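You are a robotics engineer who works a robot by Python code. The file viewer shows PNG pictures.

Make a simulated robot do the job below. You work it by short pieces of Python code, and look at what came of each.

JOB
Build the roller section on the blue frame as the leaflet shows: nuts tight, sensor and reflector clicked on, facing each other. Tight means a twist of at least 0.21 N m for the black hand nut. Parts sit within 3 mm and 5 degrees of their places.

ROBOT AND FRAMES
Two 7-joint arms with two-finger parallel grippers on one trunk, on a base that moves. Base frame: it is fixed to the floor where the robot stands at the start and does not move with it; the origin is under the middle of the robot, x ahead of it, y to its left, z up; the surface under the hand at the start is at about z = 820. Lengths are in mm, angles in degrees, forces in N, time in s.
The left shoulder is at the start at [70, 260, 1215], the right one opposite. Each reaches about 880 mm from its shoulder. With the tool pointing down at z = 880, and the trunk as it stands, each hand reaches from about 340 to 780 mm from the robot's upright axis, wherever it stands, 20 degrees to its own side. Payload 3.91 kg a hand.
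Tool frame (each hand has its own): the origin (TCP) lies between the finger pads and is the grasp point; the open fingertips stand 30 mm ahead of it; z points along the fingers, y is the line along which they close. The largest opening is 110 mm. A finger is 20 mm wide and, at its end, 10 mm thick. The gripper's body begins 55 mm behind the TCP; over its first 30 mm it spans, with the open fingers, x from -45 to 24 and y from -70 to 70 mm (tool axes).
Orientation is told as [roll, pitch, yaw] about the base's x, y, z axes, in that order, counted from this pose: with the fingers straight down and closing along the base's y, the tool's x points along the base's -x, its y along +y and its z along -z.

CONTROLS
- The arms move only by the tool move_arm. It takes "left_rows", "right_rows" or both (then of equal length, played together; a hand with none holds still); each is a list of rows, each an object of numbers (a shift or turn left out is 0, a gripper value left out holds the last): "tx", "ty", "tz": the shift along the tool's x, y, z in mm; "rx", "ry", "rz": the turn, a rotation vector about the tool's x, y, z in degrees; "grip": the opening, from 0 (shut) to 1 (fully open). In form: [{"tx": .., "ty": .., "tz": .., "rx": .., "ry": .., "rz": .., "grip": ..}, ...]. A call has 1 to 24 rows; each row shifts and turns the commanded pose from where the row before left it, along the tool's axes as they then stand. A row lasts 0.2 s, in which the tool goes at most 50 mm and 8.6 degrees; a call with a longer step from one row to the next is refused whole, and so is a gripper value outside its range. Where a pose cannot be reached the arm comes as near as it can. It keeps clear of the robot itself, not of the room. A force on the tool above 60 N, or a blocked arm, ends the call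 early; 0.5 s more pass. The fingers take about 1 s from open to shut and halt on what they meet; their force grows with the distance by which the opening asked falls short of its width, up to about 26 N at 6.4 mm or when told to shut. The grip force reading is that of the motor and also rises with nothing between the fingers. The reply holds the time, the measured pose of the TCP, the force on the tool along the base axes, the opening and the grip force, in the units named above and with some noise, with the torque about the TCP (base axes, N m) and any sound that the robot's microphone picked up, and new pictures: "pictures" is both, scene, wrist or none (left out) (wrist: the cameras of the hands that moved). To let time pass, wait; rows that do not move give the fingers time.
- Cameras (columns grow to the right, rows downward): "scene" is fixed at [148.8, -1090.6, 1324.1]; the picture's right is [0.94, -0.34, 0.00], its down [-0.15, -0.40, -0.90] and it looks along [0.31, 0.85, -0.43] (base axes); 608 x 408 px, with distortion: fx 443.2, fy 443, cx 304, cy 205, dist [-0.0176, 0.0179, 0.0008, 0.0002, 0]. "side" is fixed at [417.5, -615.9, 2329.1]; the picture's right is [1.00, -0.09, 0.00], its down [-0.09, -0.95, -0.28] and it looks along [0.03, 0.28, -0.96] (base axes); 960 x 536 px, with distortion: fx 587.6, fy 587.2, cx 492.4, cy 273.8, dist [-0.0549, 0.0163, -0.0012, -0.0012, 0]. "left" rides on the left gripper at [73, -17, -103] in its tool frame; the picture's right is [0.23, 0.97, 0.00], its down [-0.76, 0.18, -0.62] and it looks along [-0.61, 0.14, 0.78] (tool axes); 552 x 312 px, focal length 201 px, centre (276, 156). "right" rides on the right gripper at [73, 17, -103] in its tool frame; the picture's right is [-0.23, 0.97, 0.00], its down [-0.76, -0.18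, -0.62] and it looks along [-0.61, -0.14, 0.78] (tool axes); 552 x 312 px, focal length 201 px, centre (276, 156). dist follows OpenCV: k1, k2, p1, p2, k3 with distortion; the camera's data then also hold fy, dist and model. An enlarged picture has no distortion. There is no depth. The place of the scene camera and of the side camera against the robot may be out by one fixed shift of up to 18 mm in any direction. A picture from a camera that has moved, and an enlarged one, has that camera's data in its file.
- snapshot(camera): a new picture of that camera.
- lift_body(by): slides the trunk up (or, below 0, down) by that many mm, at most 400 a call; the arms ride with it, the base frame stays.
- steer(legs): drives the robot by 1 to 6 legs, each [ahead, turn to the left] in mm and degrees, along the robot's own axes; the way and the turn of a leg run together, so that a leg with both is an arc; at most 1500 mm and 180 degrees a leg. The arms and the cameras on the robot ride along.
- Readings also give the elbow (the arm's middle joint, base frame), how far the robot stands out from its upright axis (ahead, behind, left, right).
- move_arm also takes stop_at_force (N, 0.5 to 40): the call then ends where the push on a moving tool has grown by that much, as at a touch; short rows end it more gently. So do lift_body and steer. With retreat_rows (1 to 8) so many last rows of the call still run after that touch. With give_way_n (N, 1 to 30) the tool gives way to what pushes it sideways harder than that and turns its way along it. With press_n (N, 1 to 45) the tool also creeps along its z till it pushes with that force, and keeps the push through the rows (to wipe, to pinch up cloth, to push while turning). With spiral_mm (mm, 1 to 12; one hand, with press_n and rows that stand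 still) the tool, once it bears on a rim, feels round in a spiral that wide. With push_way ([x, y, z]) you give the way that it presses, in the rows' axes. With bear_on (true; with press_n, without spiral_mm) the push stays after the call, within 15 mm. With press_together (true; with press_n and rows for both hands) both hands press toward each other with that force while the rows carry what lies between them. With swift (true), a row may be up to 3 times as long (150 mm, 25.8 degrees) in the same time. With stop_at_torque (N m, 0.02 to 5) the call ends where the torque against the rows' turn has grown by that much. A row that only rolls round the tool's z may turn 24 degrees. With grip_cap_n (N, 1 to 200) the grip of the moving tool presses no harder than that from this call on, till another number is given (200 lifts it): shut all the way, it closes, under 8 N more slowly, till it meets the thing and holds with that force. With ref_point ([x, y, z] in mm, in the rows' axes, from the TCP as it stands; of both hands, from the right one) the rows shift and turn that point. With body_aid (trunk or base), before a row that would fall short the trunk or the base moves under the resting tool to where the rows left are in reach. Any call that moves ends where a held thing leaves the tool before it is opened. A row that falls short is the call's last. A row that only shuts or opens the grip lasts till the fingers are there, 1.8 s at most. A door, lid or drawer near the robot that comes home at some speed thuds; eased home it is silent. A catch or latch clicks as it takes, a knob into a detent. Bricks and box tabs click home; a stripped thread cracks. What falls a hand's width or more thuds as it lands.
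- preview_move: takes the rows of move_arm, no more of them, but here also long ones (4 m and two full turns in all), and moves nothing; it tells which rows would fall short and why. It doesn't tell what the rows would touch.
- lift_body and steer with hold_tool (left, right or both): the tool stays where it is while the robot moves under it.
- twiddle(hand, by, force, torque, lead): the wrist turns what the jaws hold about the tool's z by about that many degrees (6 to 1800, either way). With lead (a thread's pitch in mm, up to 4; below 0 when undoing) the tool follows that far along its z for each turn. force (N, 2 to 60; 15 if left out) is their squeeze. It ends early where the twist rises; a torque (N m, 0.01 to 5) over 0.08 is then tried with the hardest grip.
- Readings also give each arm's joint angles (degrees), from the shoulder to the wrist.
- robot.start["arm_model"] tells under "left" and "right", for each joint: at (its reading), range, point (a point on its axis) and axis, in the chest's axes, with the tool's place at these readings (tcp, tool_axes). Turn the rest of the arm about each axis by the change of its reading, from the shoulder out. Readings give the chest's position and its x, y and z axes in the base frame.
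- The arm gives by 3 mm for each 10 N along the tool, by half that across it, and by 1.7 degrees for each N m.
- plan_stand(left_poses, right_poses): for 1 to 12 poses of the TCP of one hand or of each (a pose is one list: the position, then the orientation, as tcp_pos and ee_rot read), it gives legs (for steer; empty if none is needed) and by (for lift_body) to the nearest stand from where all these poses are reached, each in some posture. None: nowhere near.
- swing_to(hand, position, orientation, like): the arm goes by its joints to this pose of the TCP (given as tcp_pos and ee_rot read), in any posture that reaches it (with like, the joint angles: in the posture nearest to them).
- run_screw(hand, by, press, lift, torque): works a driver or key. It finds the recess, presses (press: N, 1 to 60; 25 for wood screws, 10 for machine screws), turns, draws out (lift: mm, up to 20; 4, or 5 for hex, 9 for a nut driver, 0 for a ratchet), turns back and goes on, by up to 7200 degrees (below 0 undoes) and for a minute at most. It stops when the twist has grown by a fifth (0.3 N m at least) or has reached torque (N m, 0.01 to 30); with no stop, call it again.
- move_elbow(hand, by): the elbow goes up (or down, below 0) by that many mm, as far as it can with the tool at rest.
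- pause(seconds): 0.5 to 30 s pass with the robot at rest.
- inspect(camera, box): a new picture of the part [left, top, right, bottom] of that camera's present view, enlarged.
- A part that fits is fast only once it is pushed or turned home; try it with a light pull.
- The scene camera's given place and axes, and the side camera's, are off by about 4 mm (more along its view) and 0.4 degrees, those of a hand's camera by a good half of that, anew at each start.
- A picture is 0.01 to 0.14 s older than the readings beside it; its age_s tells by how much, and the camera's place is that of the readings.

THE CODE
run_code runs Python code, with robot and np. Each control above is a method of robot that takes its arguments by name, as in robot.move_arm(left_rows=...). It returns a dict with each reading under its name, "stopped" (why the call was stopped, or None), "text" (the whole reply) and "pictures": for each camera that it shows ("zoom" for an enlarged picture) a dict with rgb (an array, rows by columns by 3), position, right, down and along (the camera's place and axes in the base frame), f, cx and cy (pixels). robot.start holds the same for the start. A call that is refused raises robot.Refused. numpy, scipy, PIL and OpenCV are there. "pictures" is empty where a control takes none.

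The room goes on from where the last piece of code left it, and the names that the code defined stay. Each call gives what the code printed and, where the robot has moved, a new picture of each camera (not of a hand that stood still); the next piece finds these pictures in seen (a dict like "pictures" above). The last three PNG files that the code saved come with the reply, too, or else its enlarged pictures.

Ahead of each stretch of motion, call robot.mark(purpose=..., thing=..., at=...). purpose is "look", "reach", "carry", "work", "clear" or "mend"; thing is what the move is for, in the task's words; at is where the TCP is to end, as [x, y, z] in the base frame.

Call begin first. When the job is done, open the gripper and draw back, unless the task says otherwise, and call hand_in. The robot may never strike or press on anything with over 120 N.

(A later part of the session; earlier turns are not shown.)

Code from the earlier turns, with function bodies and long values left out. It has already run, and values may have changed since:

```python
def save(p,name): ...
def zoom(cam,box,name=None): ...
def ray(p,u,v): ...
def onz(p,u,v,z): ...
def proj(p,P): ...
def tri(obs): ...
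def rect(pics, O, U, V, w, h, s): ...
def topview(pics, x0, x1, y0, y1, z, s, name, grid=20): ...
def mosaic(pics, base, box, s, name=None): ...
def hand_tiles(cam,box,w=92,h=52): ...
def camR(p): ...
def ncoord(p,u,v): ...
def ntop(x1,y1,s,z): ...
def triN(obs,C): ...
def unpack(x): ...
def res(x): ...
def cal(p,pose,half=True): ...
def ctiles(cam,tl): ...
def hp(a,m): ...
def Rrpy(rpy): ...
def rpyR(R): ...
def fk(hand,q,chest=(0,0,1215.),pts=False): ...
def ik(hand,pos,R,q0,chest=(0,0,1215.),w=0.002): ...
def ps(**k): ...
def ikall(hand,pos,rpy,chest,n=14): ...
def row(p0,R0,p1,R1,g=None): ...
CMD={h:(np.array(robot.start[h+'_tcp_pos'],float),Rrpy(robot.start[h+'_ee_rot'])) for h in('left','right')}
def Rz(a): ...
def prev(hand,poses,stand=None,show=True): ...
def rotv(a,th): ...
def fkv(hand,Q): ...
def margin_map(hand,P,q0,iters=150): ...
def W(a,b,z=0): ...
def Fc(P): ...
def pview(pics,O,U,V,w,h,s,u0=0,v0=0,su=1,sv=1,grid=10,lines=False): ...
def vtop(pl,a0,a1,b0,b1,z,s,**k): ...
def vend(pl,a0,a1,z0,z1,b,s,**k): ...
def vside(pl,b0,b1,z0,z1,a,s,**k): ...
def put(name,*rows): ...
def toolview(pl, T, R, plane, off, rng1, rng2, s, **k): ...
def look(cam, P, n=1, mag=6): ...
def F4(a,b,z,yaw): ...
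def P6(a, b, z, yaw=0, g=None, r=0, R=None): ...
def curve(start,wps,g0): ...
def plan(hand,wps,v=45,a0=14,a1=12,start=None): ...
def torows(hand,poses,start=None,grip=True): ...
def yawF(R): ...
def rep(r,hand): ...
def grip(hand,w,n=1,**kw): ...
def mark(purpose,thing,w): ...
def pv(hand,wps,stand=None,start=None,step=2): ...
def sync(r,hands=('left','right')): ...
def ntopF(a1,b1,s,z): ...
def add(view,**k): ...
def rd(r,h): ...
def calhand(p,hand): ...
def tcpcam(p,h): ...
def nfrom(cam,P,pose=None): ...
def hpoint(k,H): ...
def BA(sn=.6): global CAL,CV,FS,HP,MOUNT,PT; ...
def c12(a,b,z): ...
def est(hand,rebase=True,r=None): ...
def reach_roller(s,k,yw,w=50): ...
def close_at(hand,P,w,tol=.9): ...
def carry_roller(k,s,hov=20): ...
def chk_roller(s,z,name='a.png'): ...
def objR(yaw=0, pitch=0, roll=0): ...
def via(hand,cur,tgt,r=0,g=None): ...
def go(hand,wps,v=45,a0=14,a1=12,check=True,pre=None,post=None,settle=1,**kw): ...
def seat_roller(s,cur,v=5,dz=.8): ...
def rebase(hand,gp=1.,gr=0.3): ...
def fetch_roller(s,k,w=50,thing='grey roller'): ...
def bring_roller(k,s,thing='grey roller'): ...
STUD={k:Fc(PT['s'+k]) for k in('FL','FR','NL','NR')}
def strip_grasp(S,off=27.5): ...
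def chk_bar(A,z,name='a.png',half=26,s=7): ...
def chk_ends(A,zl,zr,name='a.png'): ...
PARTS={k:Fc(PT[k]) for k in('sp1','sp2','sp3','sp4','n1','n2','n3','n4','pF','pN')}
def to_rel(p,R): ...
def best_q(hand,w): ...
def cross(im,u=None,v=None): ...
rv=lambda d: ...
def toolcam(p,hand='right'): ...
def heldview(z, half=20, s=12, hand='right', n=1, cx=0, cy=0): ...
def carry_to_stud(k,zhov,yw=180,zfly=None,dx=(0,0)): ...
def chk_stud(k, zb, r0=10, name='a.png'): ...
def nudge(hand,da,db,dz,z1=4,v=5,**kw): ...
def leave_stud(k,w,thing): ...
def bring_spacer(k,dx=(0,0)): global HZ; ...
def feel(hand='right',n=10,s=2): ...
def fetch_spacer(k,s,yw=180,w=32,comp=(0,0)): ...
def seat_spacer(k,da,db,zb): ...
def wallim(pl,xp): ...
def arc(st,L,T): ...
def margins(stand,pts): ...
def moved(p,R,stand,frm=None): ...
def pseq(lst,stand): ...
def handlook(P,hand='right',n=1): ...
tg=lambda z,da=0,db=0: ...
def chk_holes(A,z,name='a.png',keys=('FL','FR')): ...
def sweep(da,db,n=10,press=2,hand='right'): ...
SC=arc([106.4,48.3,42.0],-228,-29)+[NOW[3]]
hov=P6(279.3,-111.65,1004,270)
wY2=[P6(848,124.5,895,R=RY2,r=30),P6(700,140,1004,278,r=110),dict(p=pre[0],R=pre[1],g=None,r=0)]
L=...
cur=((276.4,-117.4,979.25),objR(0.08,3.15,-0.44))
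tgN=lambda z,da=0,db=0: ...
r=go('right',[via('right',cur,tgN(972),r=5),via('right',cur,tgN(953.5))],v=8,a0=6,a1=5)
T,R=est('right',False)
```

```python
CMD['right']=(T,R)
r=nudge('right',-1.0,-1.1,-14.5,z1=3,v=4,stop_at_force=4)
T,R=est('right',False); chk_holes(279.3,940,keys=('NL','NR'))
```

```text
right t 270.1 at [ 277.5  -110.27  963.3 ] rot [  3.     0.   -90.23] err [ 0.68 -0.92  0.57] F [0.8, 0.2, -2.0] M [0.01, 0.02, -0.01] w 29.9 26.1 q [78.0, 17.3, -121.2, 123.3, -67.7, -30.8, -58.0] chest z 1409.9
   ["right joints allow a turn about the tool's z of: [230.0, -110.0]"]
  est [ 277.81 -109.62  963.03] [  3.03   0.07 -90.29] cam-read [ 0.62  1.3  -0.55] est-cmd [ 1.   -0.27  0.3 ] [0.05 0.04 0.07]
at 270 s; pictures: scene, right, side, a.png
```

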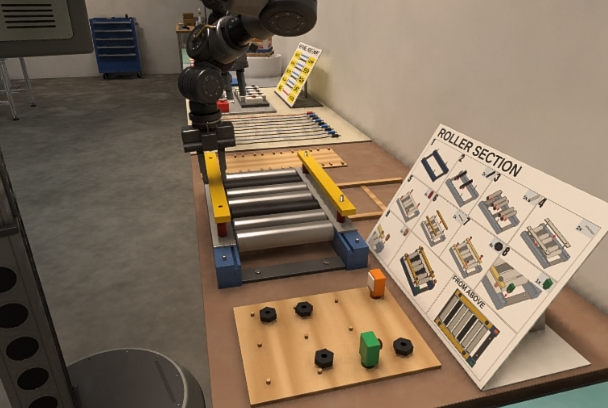

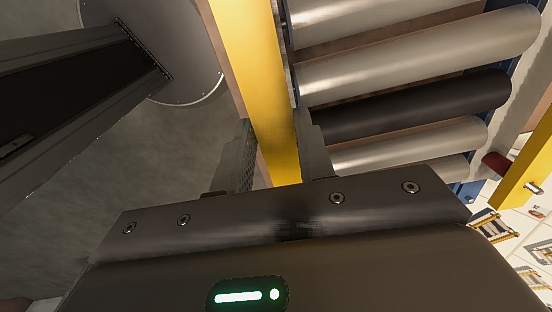

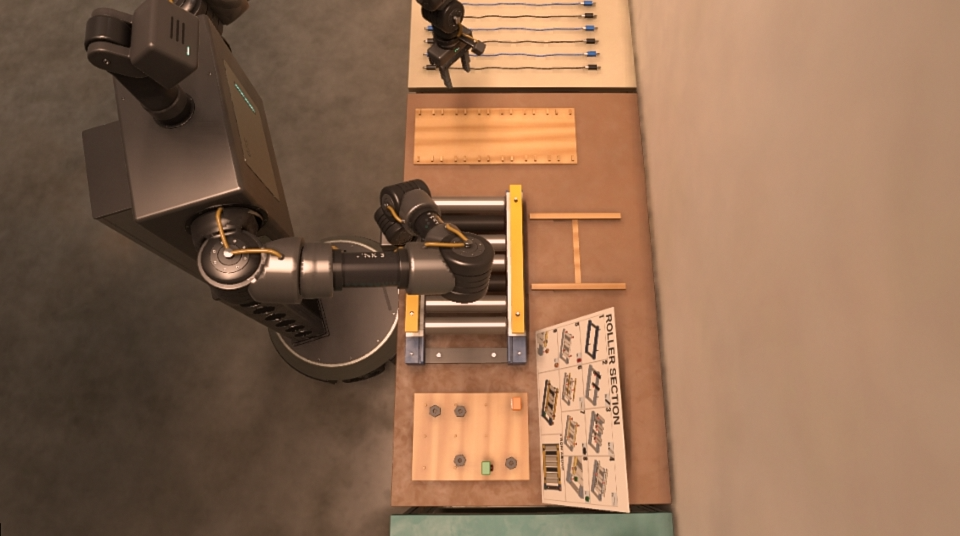

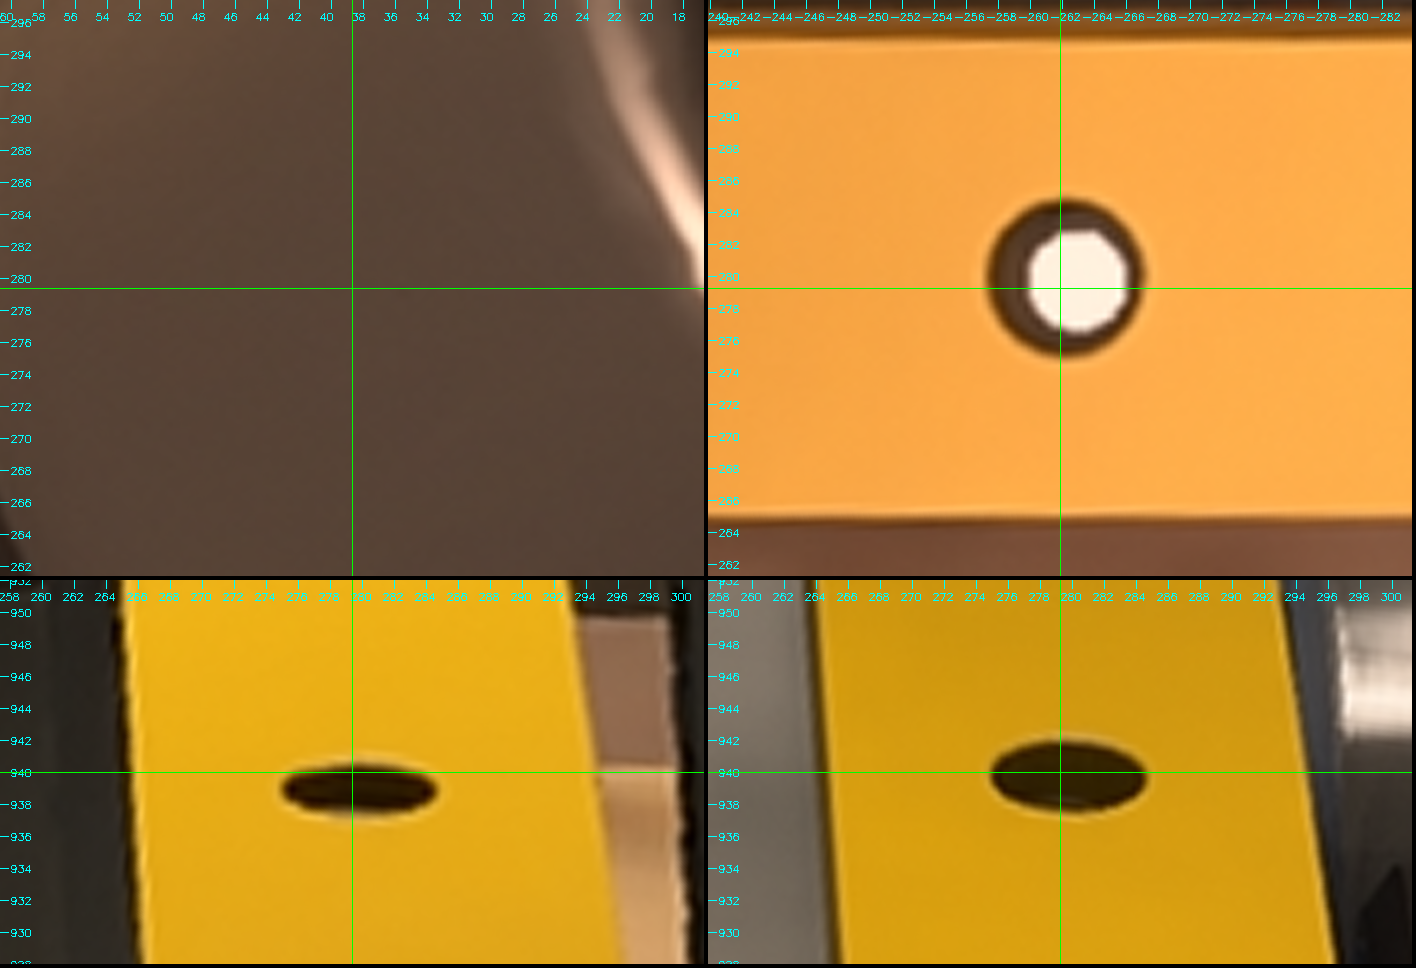

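```python
r=sweep(-1.2,0.3,10,2)
T,R=est('right',False); chk_holes(279.3,T[2]-23.3,keys=('NL','NR'))
```

```text
right t 272.6 at [ 277.61 -109.26  957.1 ] rot [  3.     0.   -90.23] err [ 0.8   0.09 -5.63] F [0.7, -0.2, -1.9] M [-0.01, -0.03, 0.01] w 29.9 26.5 q [77.2, 17.2, -121.3, 122.3, -67.3, -31.3, -58.8] chest z 1409.9
   ["right joints allow a turn about the tool's z of: [230.0, -110.0]"]
  est [ 277.31 -109.32  957.  ] [  2.97   0.03 -90.33] cam-read [-0.6  -0.12 -0.21] est-cmd [-0.3  -0.06 -0.1 ] [-0.03  0.03 -0.1 ]
at 273 s; pictures: scene, right, side, a.png
```

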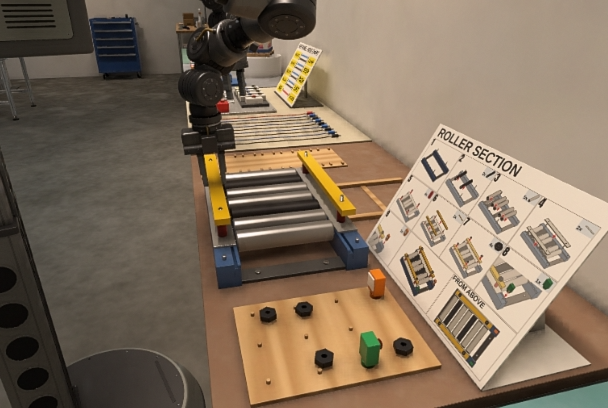

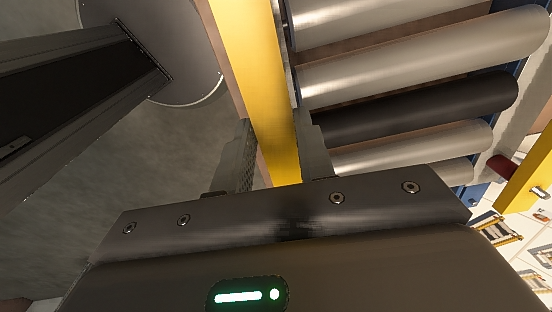

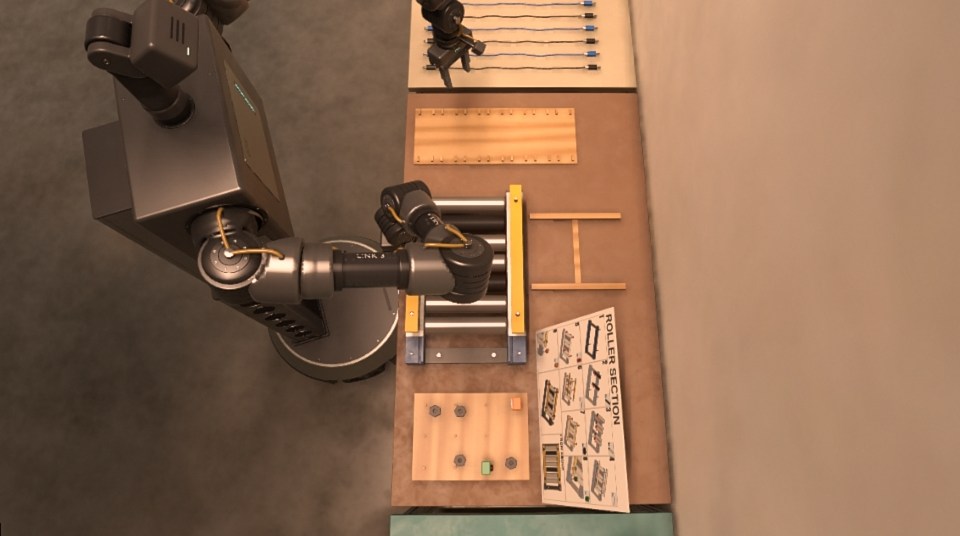

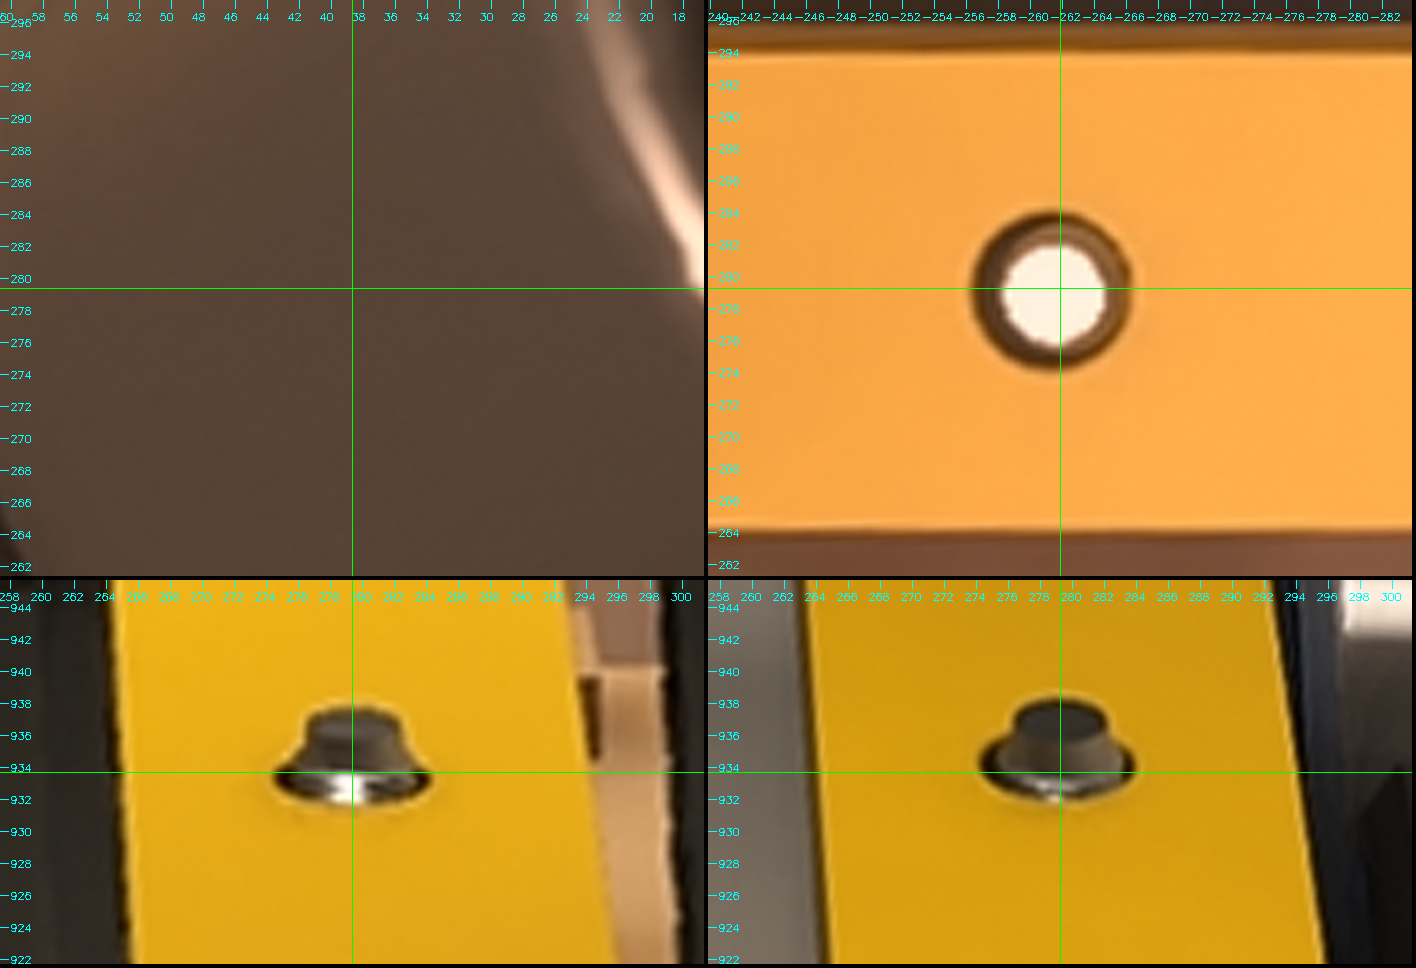

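```python
r=nudge('right',0,-0.2,-12.5,v=4,stop_at_force=5)
T,R=est('right',False); chk_holes(279.3,923.7,keys=('NL','NR'))
tops=[];ends=[]
for k in('n1','n2','n3','n4'):
    a,b,z=PARTS[k]
    tops.append(cross(vtop(look('side',W(a,b,z),n=3),a-24,a+24,b-24,b+24,842.2,9,grid=4)))
    ends.append(cross(vend(look('scene',W(a,b,z-6),n=3),a-24,a+24,812,860,b,9,grid=4),24*9,(860-842.2)*9))
put('b.png',tops,ends)
```

```text
right t 274.1 at [ 279.57 -109.89  945.8 ] rot [  3.     0.   -90.23] err [ 1.96 -0.43  1.2 ] F [0.2, 0.1, -1.3] M [-0.01, 0.03, -0.02] w 29.9 26.1 q [76.0, 17.5, -121.5, 120.8, -66.5, -31.9, -60.7] chest z 1409.9
STOPPED stopped in row 5 (right hand): the force on the tool changed by as much as was asked; the commanded pose now lies on the row's line, as far along as the tool got
   ["right joints allow a turn about the tool's z of: [230.0, -110.0]", "stopped in row 5 (right hand): the force on the tool changed by as much as was asked; the commanded pose now lies on the row's line, as far along as the tool got"]
  est [ 279.53 -109.42  946.32] [  3.     0.01 -90.33] cam-read [-0.07  0.94  1.03] est-cmd [-0.04  0.47  0.52] [ 0.    0.01 -0.1 ]
at 274 s; pictures: scene, right, side, a.png, b.png
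```

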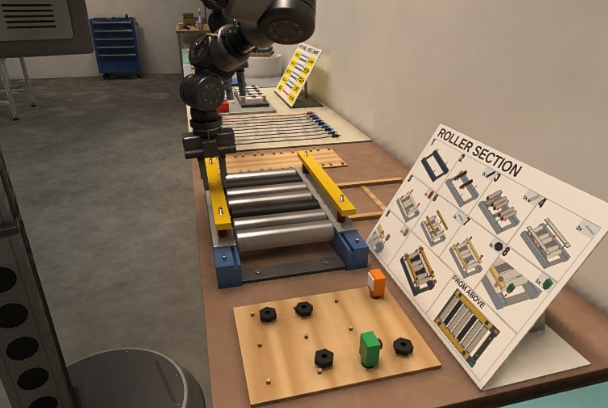

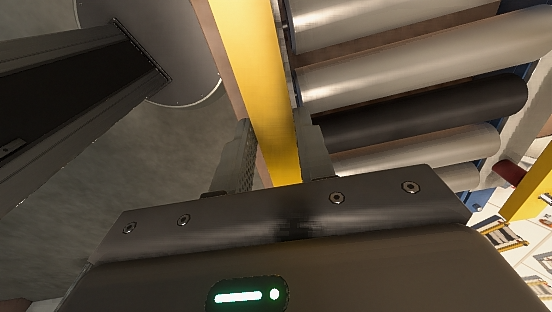

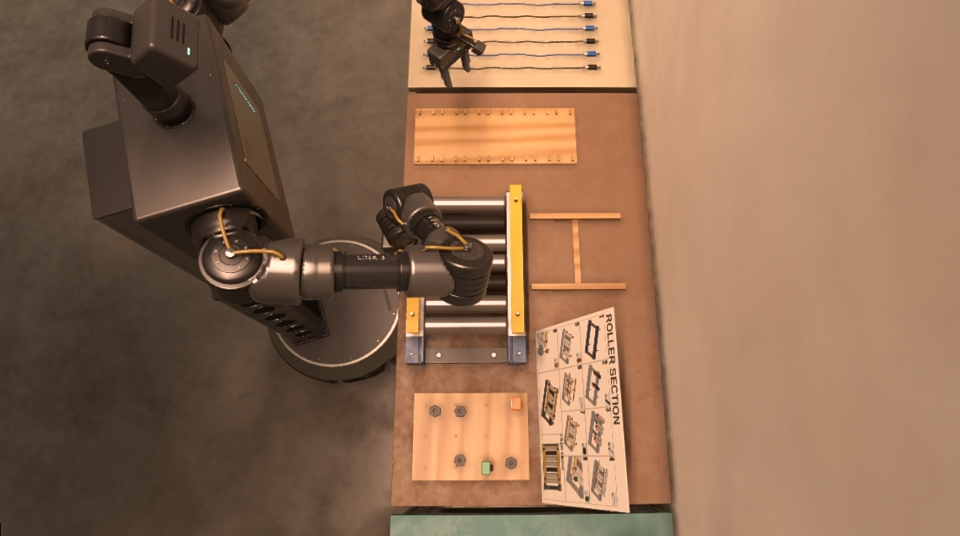

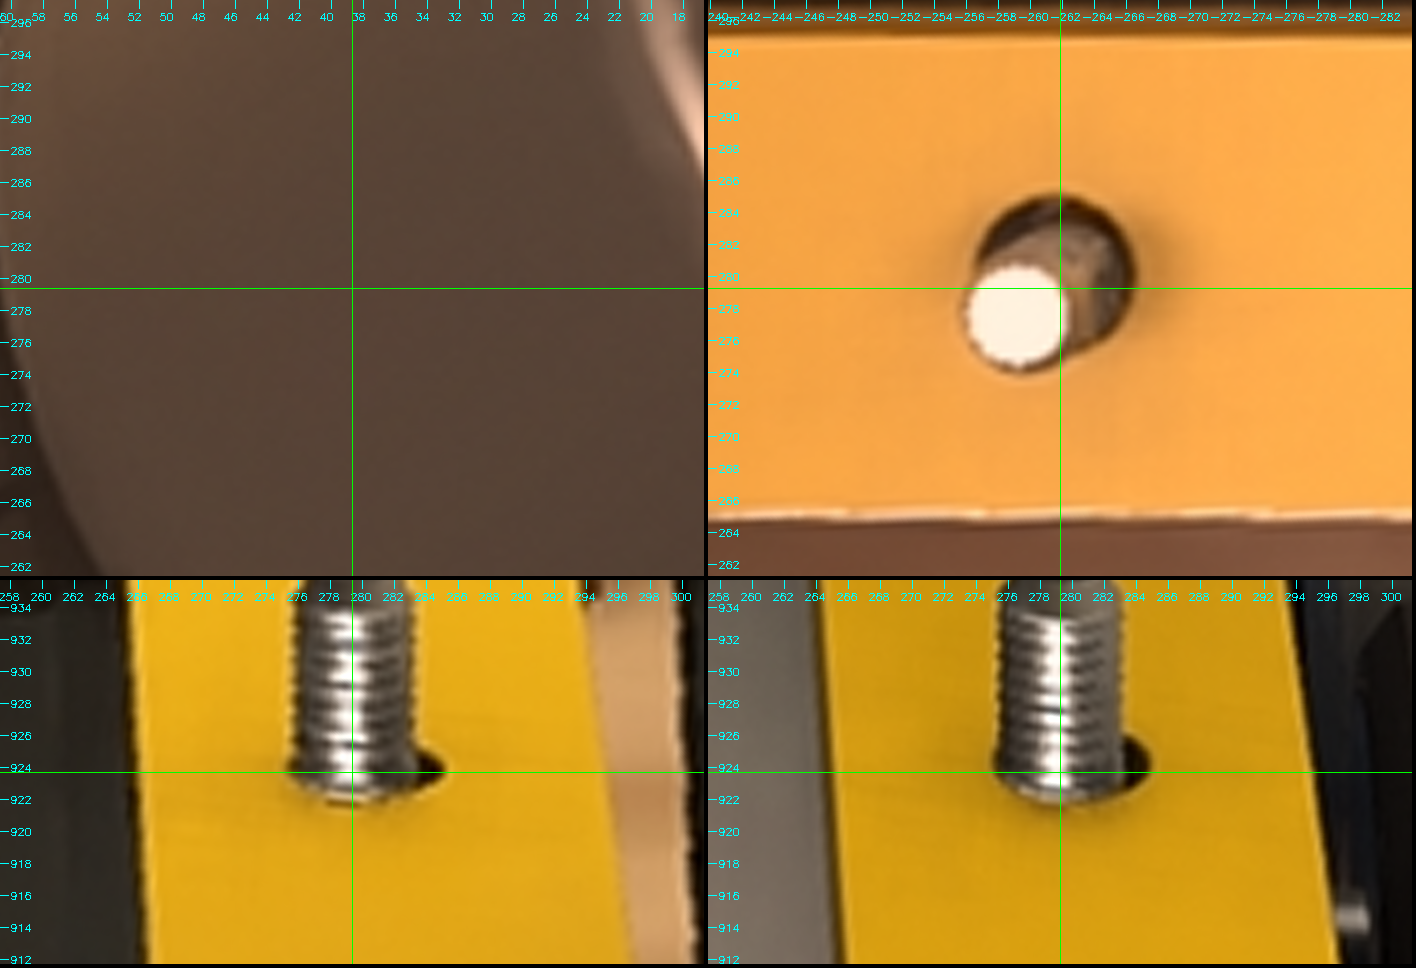

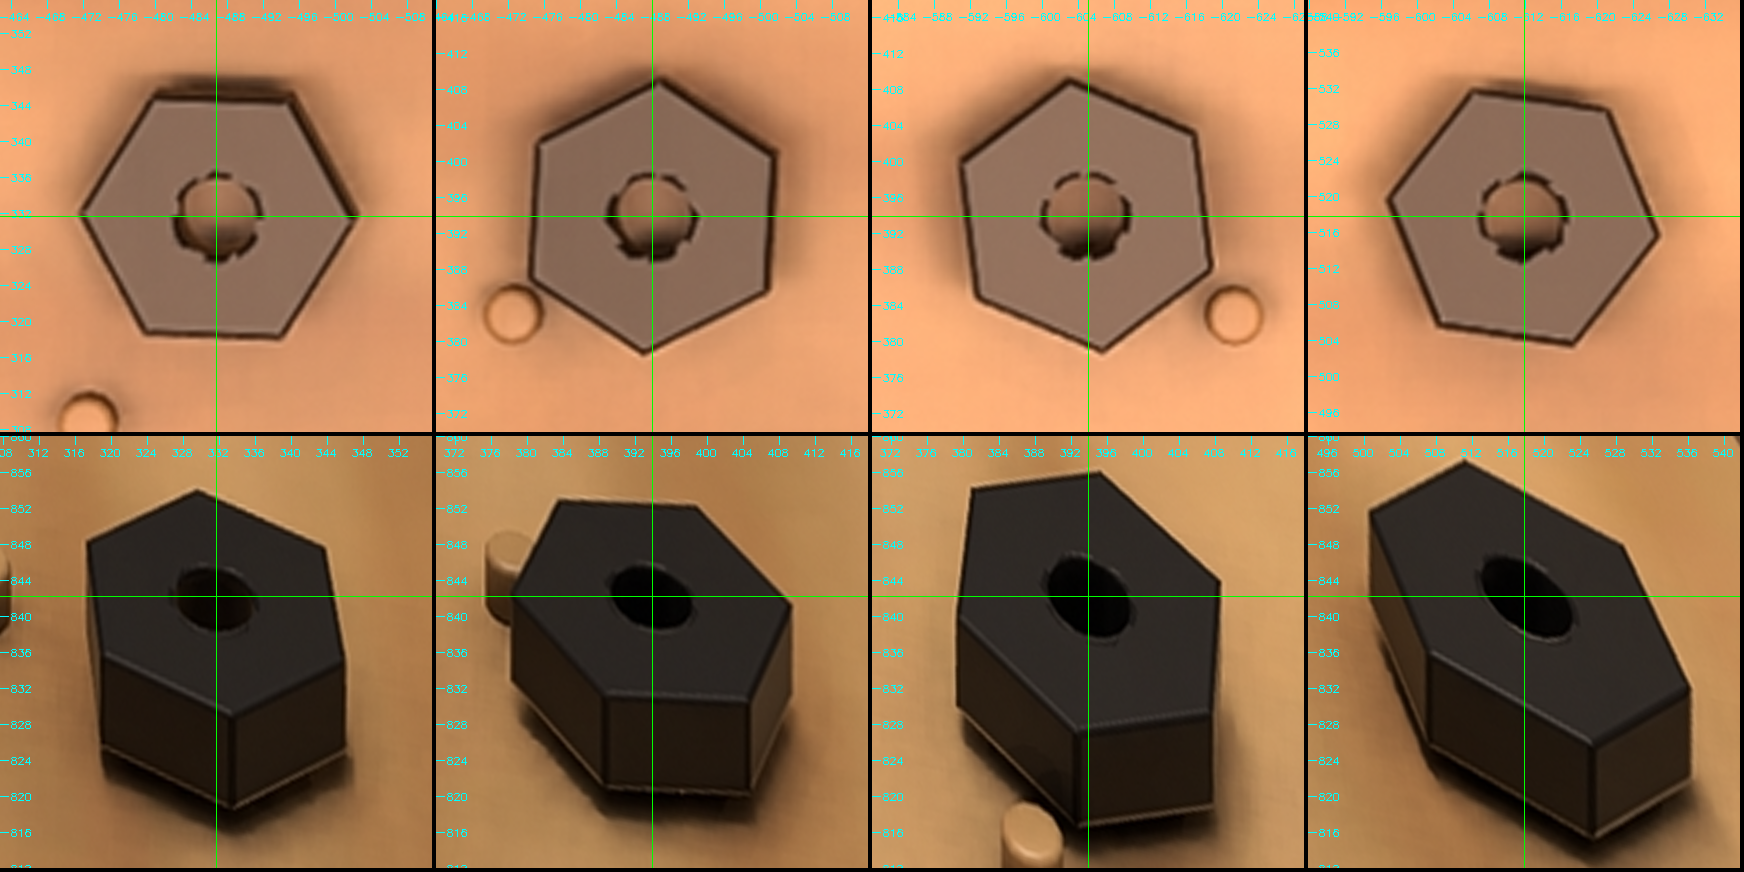

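```python
mark('clear','yellow rail',CMD['right'][0]); grip('right',42); rebase('right',1,.7)
p=Fc(CMD['right'][0]); NUT={'n1':(331.65,-486.9,148.5),'n2':(393.9,-487.9,None),'n3':(393.95,-605.0,None),'n4':(517.8,-611.8,None)}
a,b,yw=NUT['n1']
mark('reach','black hand nut',P6(a,b,861,yw))
r=go('right',[P6(p[0],p[1],982,g=42,R=CMD['right'][1],r=14),P6(318,-380,982,185,g=42,r=70),P6(a,b,925,yw,g=42,r=18),P6(a,b,884,yw,g=42)])
def nutview(k,name='a.png',z=842.2):
    T,R=est('right',False); a,b=NUT[k][:2]
    tl=handlook([W(a,b,z),W(a+10,b,z),W(a-10,b,z),W(a,b+10,z),W(a,b-10,z)])
    put(name,[cross(vtop(tl,a-24,a+24,b-24,b+24,z,14,grid=2)),heldview(T[2]-z,24,14)]); return T,R
T,R=nutview('n1')
```

```text
right t 274.7 at [ 279.65 -109.59  945.9 ] rot [  3.     0.   -90.23] err [0.07 0.31 0.1 ] F [-0.1, -0.2, 0.6] M [-0.02, -0.02, 0.02] w 41.7 0.0 q [76.0, 17.5, -121.4, 120.7, -66.5, -31.9, -60.7] chest z 1410.0
   ['left_mean force: [0.0, 0.45, 0.4]', 'right_mean force: [0.05, 0.08, -0.81]', "right joints allow a turn about the tool's z of: [230.0, -110.0]"]
  est [ 279.59 -109.11  946.41] [  3.03   0.01 -90.35] cam-read [-0.11  0.95  1.01] est-cmd [0.02 0.78 0.61] [ 0.03  0.01 -0.12]
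right t 279.5 at [ 329.91 -487.85  884.8 ] rot [  0.    -0.1  148.37] err [-1.74 -0.95  0.8 ] F [-1.2, 0.7, 0.0] M [0.01, 0.02, 0.02] w 41.7 0.1 q [65.2, 75.7, -124.5, 102.3, -32.7, -16.3, -20.9] chest z 1410.1
   ["right joints allow a turn about the tool's z of: [190.0, -150.0]"]
  est [ 329.82 -487.54  884.8 ] [  0.02  -0.14 148.34] cam-read [-0.17  0.62  0.01] est-cmd [-1.83 -0.64  0.8 ] [ 0.02 -0.14 -0.16]
at 279 s; pictures: scene, right, side, a.png
```

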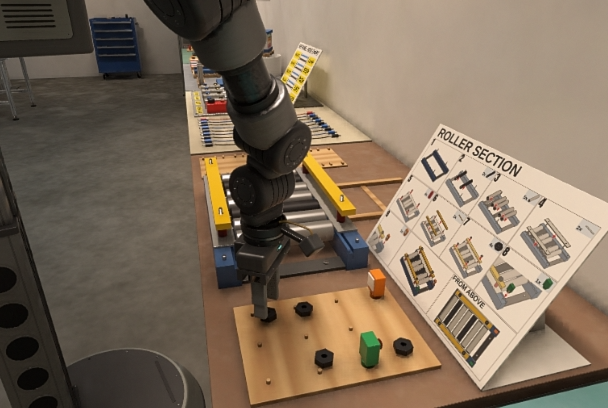

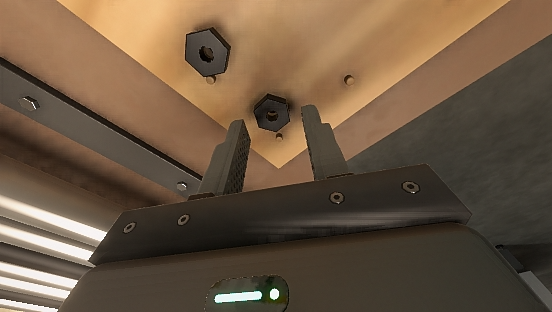

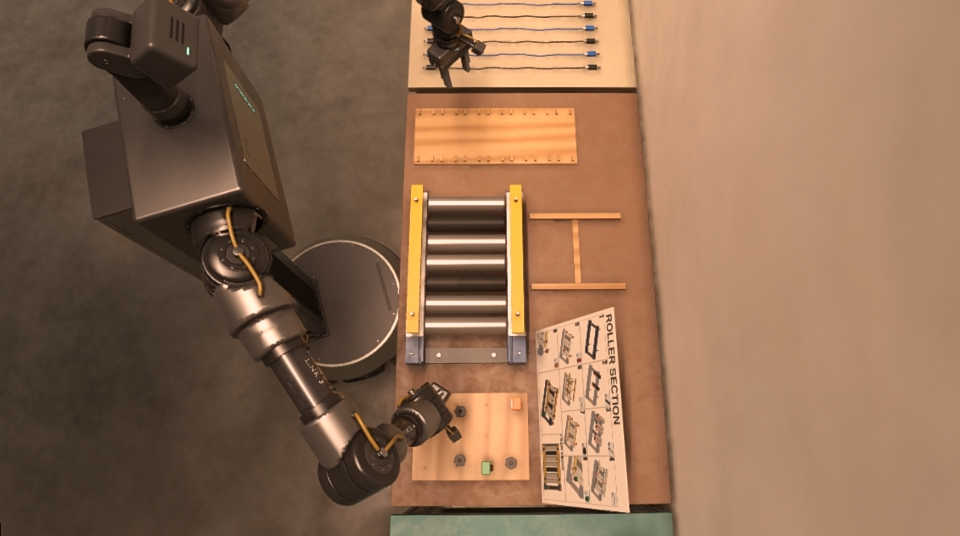

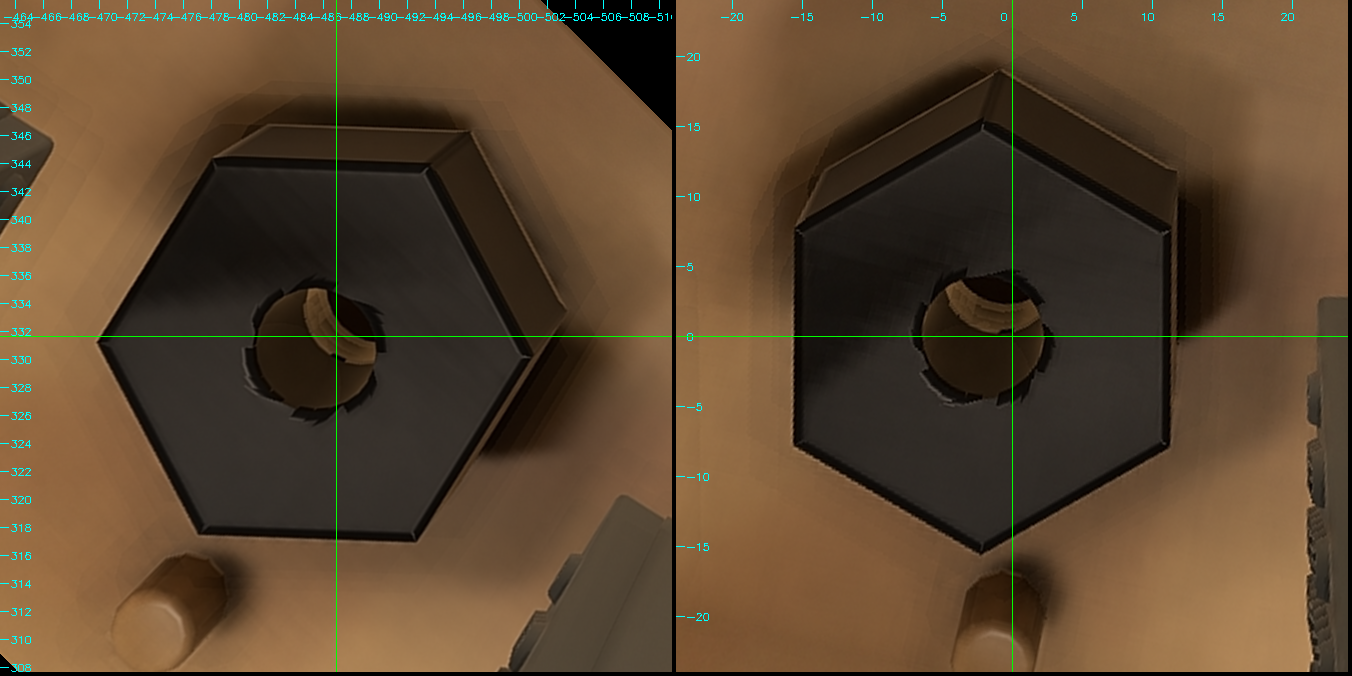

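```python
def fingerview(T,R,w,name='a.png',s=14,side=1):
    # scene camera, on the plane of the pad's front edge: tool x/z axes
    out=[]
    for y in(side*(w/2+10),-side*w/2):
        c=T+R@[0,y,20]; pl=look('scene',c,n=3)
        out.append(cross(pview(pl,T+R@[-20,y,0],R[:,0],R[:,2],40,45,s,-20,0,1,1,grid=2),20*s,30*s))
    put(name,out)
fingerview(T,R,41.7)
```

```text
at 279 s; pictures: a.png
```

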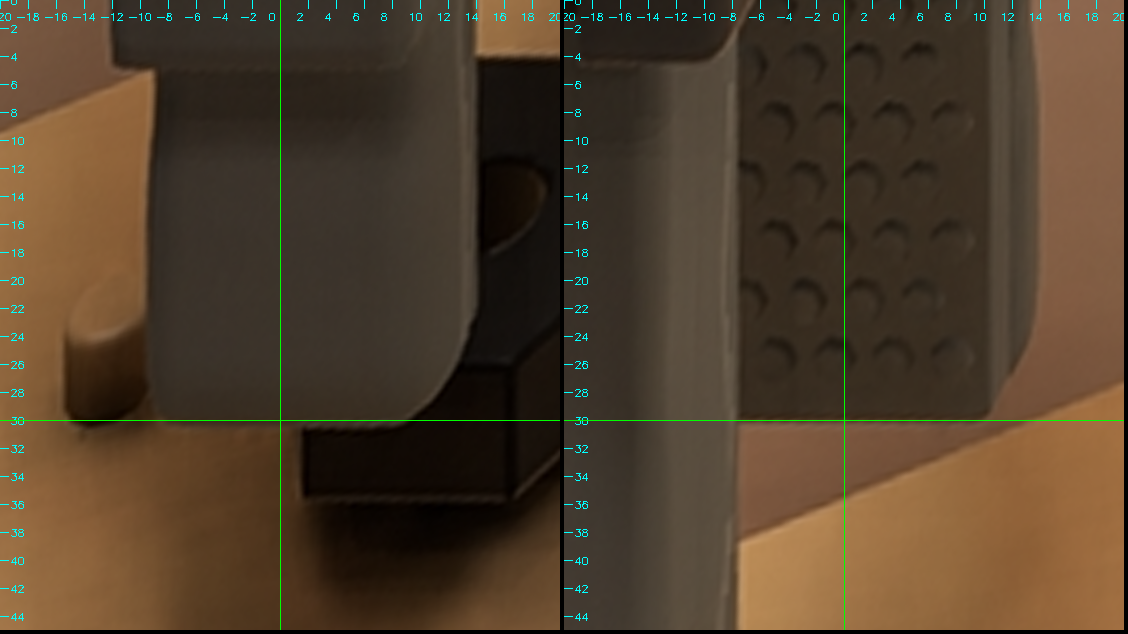

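```python
def pick_nut(x,y,zt=860.5,dyaw=0):
    T,R=est('right',False); Rc=Rz(dyaw)@CMD['right'][1]; CMD['right']=(T,CMD['right'][1]); q=T+R@[x,y,0]
    r=go('right',[dict(p=np.array([q[0],q[1],T[2]-7]),R=Rc,g=None,r=3),dict(p=np.array([q[0],q[1],zt]),R=Rc,g=None,r=0)],v=8,a0=6,a1=5,post=0)
    T,R=est('right',False); put('a.png',heldview(T[2]-842.2,20,16,n=2)); return T,R
T,R=pick_nut(0.3,-2.0)
```

```text
est [ 329.82 -487.54  884.8 ] [  0.02  -0.14 148.34] cam-read [-0.17  0.62  0.01] est-cmd [-1.83 -0.64  0.8 ] [ 0.02 -0.14 -0.16]
right t 281.6 at [ 333.4  -486.45  859.9 ] rot [  0.    -0.2  148.37] err [ 2.27 -0.45 -0.6 ] F [-0.5, -0.3, 0.2] M [0.01, 0.0, -0.01] w 28.6 25.6 q [61.6, 72.3, -124.6, 98.1, -29.1, -15.3, -21.0] chest z 1410.1
   ['left_mean force: [0.06, 0.02, -0.2]', 'right_mean force: [0.0, 0.2, -0.02]', "right joints allow a turn about the tool's z of: [200.0, -150.0]"]
  est [ 332.68 -485.85  860.1 ] [  0.01  -0.14 148.38] cam-read [-1.43  1.19  0.39] est-cmd [ 1.56  0.15 -0.4 ] [ 0.01 -0.14 -0.12]
at 282 s; pictures: scene, right, side, a.png
```

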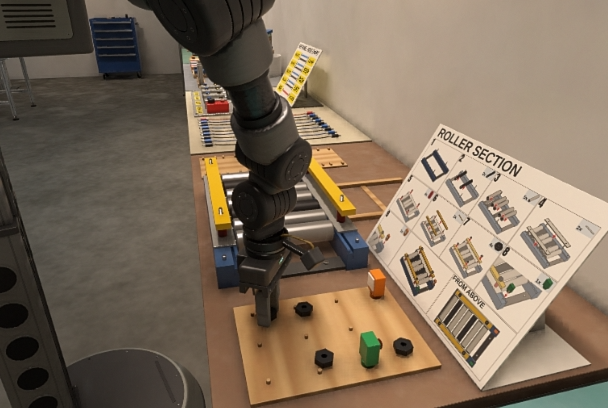

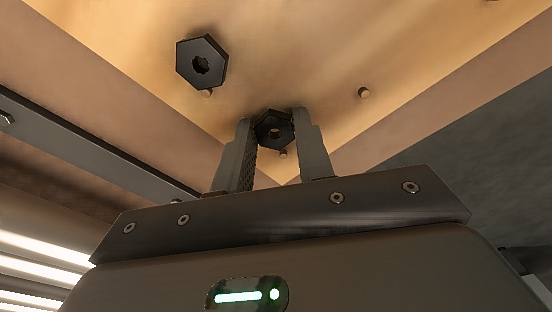

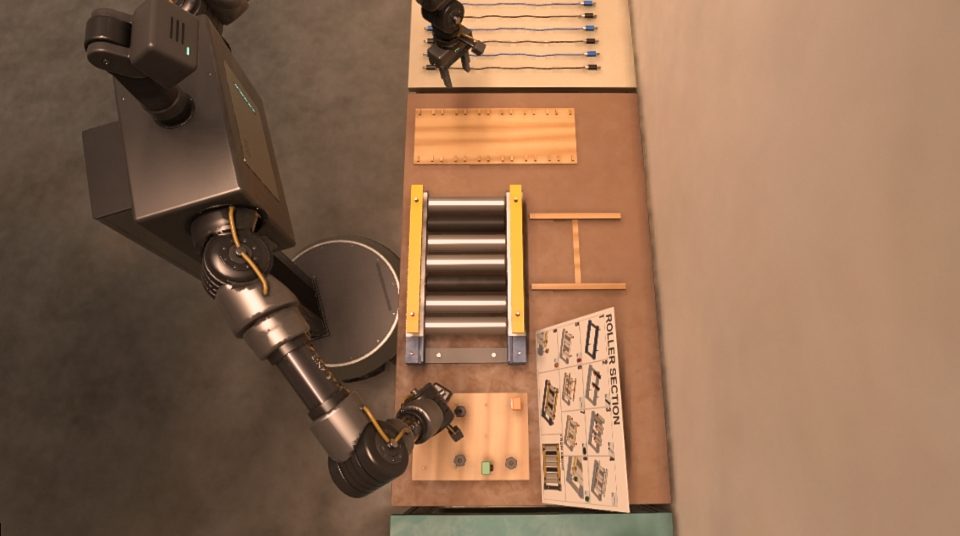

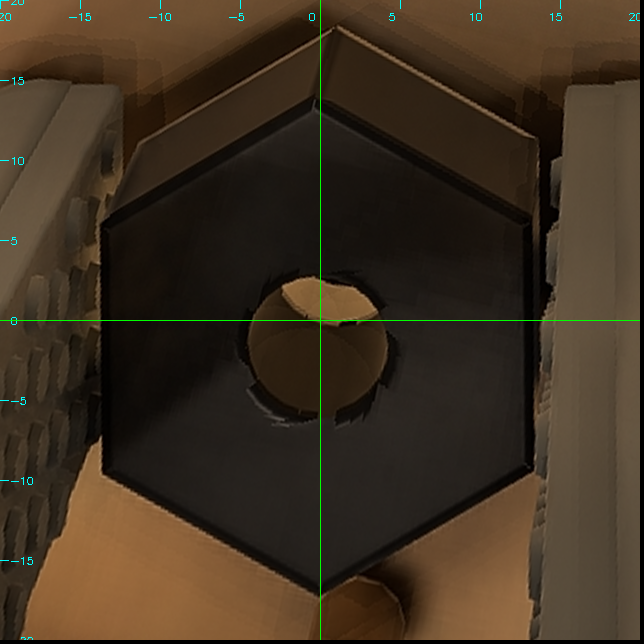

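```python
CMD['right']=(T,CMD['right'][1]); NOFF=np.array([-1.7,0.]); NB=T[2]-827.0; HH=15.2
def nut_to(k,off,zhov,zf=996,yw=180):
    p=Fc(CMD['right'][0]); y0=yawF(CMD['right'][1])[2]%360
    o=Fc(P6(0,0,0,yw)['R']@[off[0],off[1],0]); A,B=STUD[k][0]-o[0],STUD[k][1]-o[1]
    wps=[P6(p[0],p[1],925,y0,r=30)]
    if B>0: wps+=[P6((p[0]+A)/2+(25 if A<400 else -15),-340,zf,(y0+yw)/2,r=90)]
    else: wps+=[P6(p[0]*.3+A*.7+(10 if A<400 else -10),-350,zf,y0*.2+yw*.8,r=50)]
    mark('carry','black hand nut',P6(A,B,zhov-10))
    return go('right',wps+[P6(A,B,zf,yw,r=12),P6(A,B,zhov,yw)])
r=nut_to('NR',NOFF,940.5+NB)
tl=chk_stud('NR',940.5)
```

```text
right t 284.4 at [ 279.81 -261.54  971.7 ] rot [  0.1   -0.1  179.67] err [-1.12  0.34 -1.9 ] F [0.3, 0.2, 0.1] M [0.01, 0.0, 0.04] w 28.6 25.9 q [74.7, 48.1, -119.3, 133.1, -64.8, -34.6, 7.8] chest z 1410.4
   ["right joints allow a turn about the tool's z of: [160.0, -180.0]"]
  est [ 279.91 -260.9   971.79] [  0.05  -0.04 179.67] cam-read [0.19 1.28 0.18] est-cmd [-1.03  0.99 -1.8 ] [ 0.05 -0.04 -0.33]
at 284 s; pictures: scene, right, side, a.png
```

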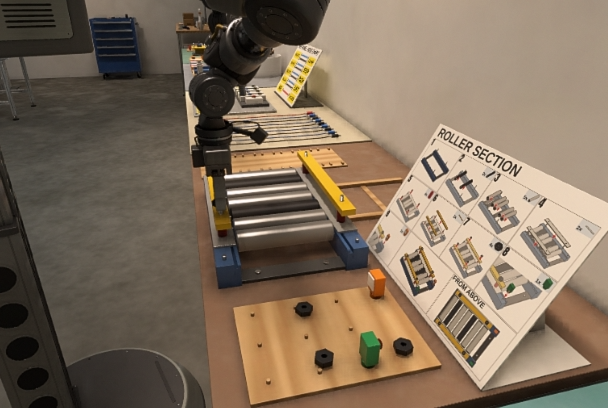

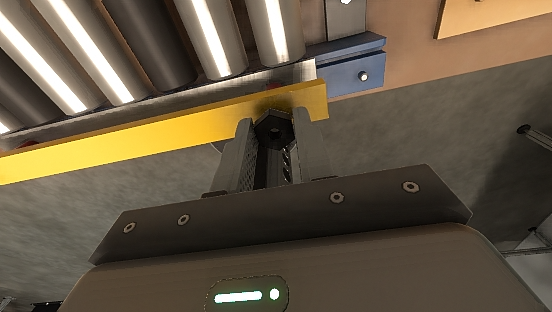

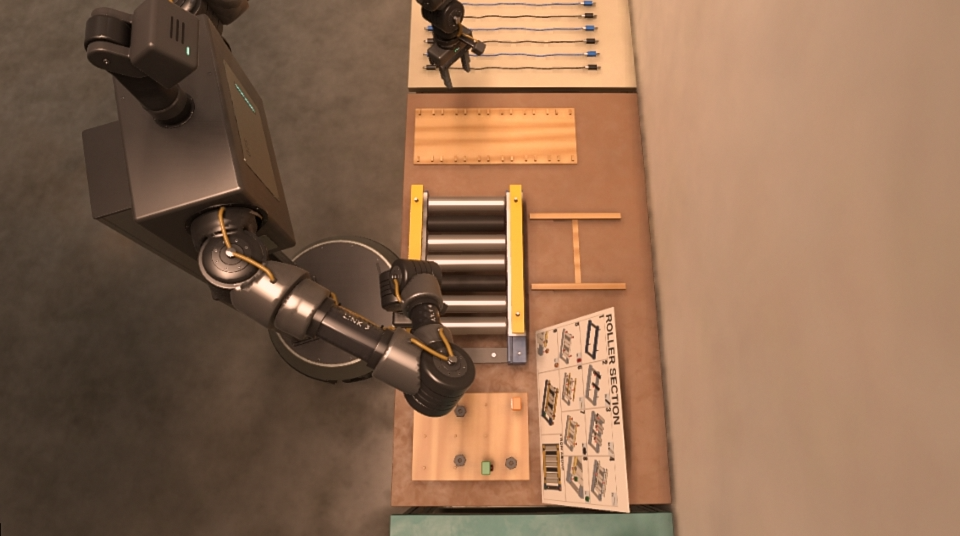

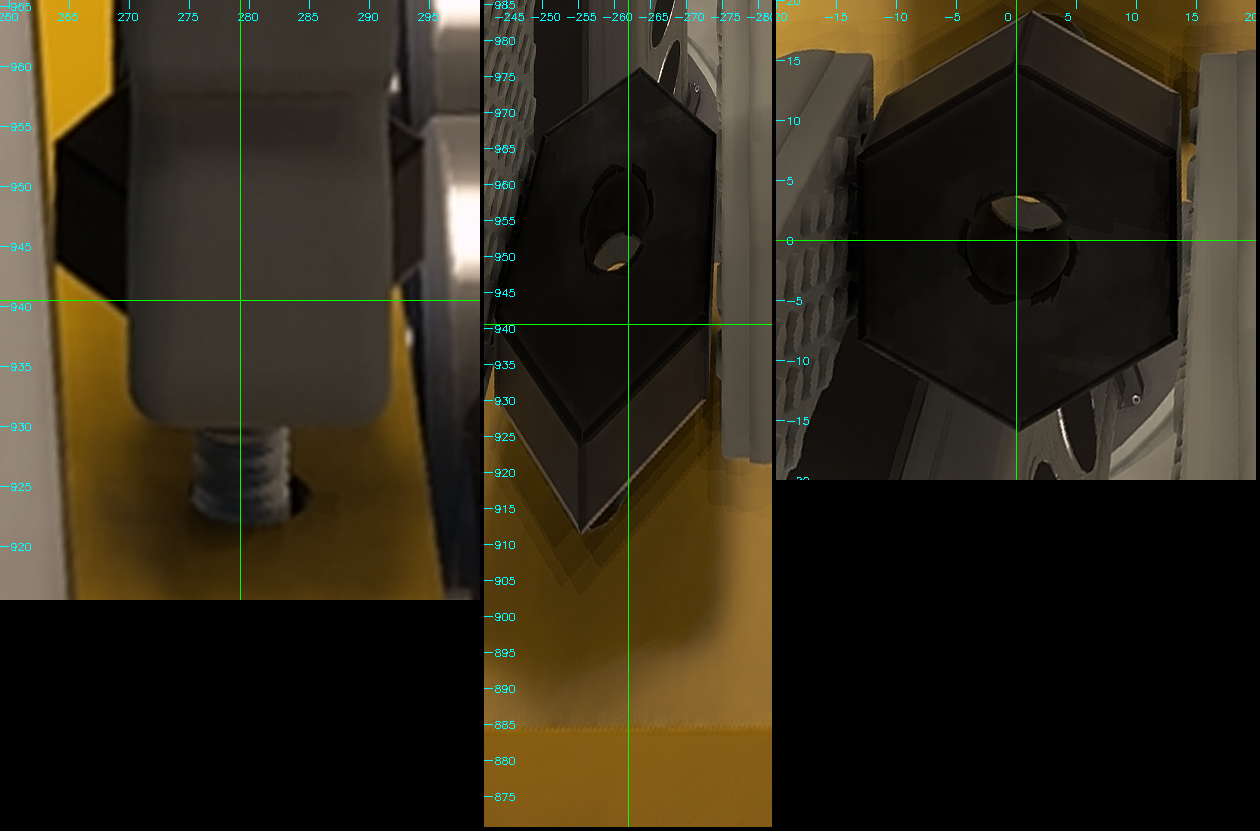

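```python
def chk_nut(k,zt,name='a.png',end=None):
    A,B,_=STUD[k]; s=1 if B>0 else -1; E=B+s*45.1
    tl=handlook([W(A,B,zt),W(A+8,B,zt),W(A-8,B,zt)]); te=handlook([W(A+5,E,923.7)],n=2)
    ims=[cross(vtop(tl,A-18,A+18,B-18,B+18,zt,14,grid=2)),cross(vtop(te,A-18,A+18,E-10,E+10,923.7,14,grid=2)),cross(vtop(look('side',W(A,E,923.7),n=2),A-18,A+18,E-10,E+10,923.7,14,grid=2)),cross(vend(look('scene',W(A,B,zt-10),n=3),A-20,A+20,zt-32,zt+4,B,14,grid=2),None,4*14)]
    put(name,ims)
chk_nut('NR',953.7)
```

```text
at 284 s; pictures: a.png
```

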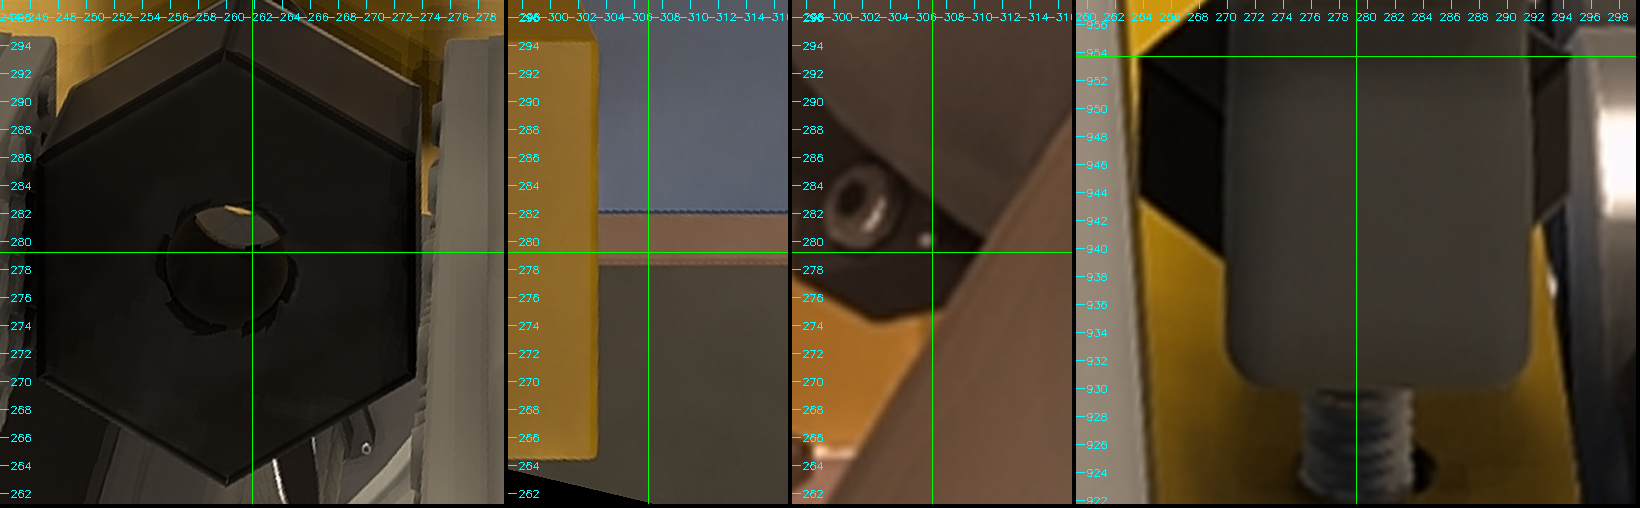

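```python
A,B,_=STUD['NR']
t1=handlook([W(A,B,923.7)],n=3); t2=handlook([W(274.4,-350.2,878.3)],n=3); t3=look('side',[W(274.4,-350.2,878.3),W(279,-307,923.7)],n=2)
br=lambda im,g=2.2:np.clip(im.astype(float)*g,0,255).astype(np.uint8)
put('a.png',[cross(br(vtop(t1,A-12,A+12,B-12,B+12,923.7,20,grid=2))),cross(vtop(t2,274.4-12,274.4+12,-350.2-12,-350.2+12,878.3,20,grid=2)),cross(vtop(t3,250,300,-365,-290,900,9,grid=5))])
```

```text
at 284 s; pictures: a.png
```

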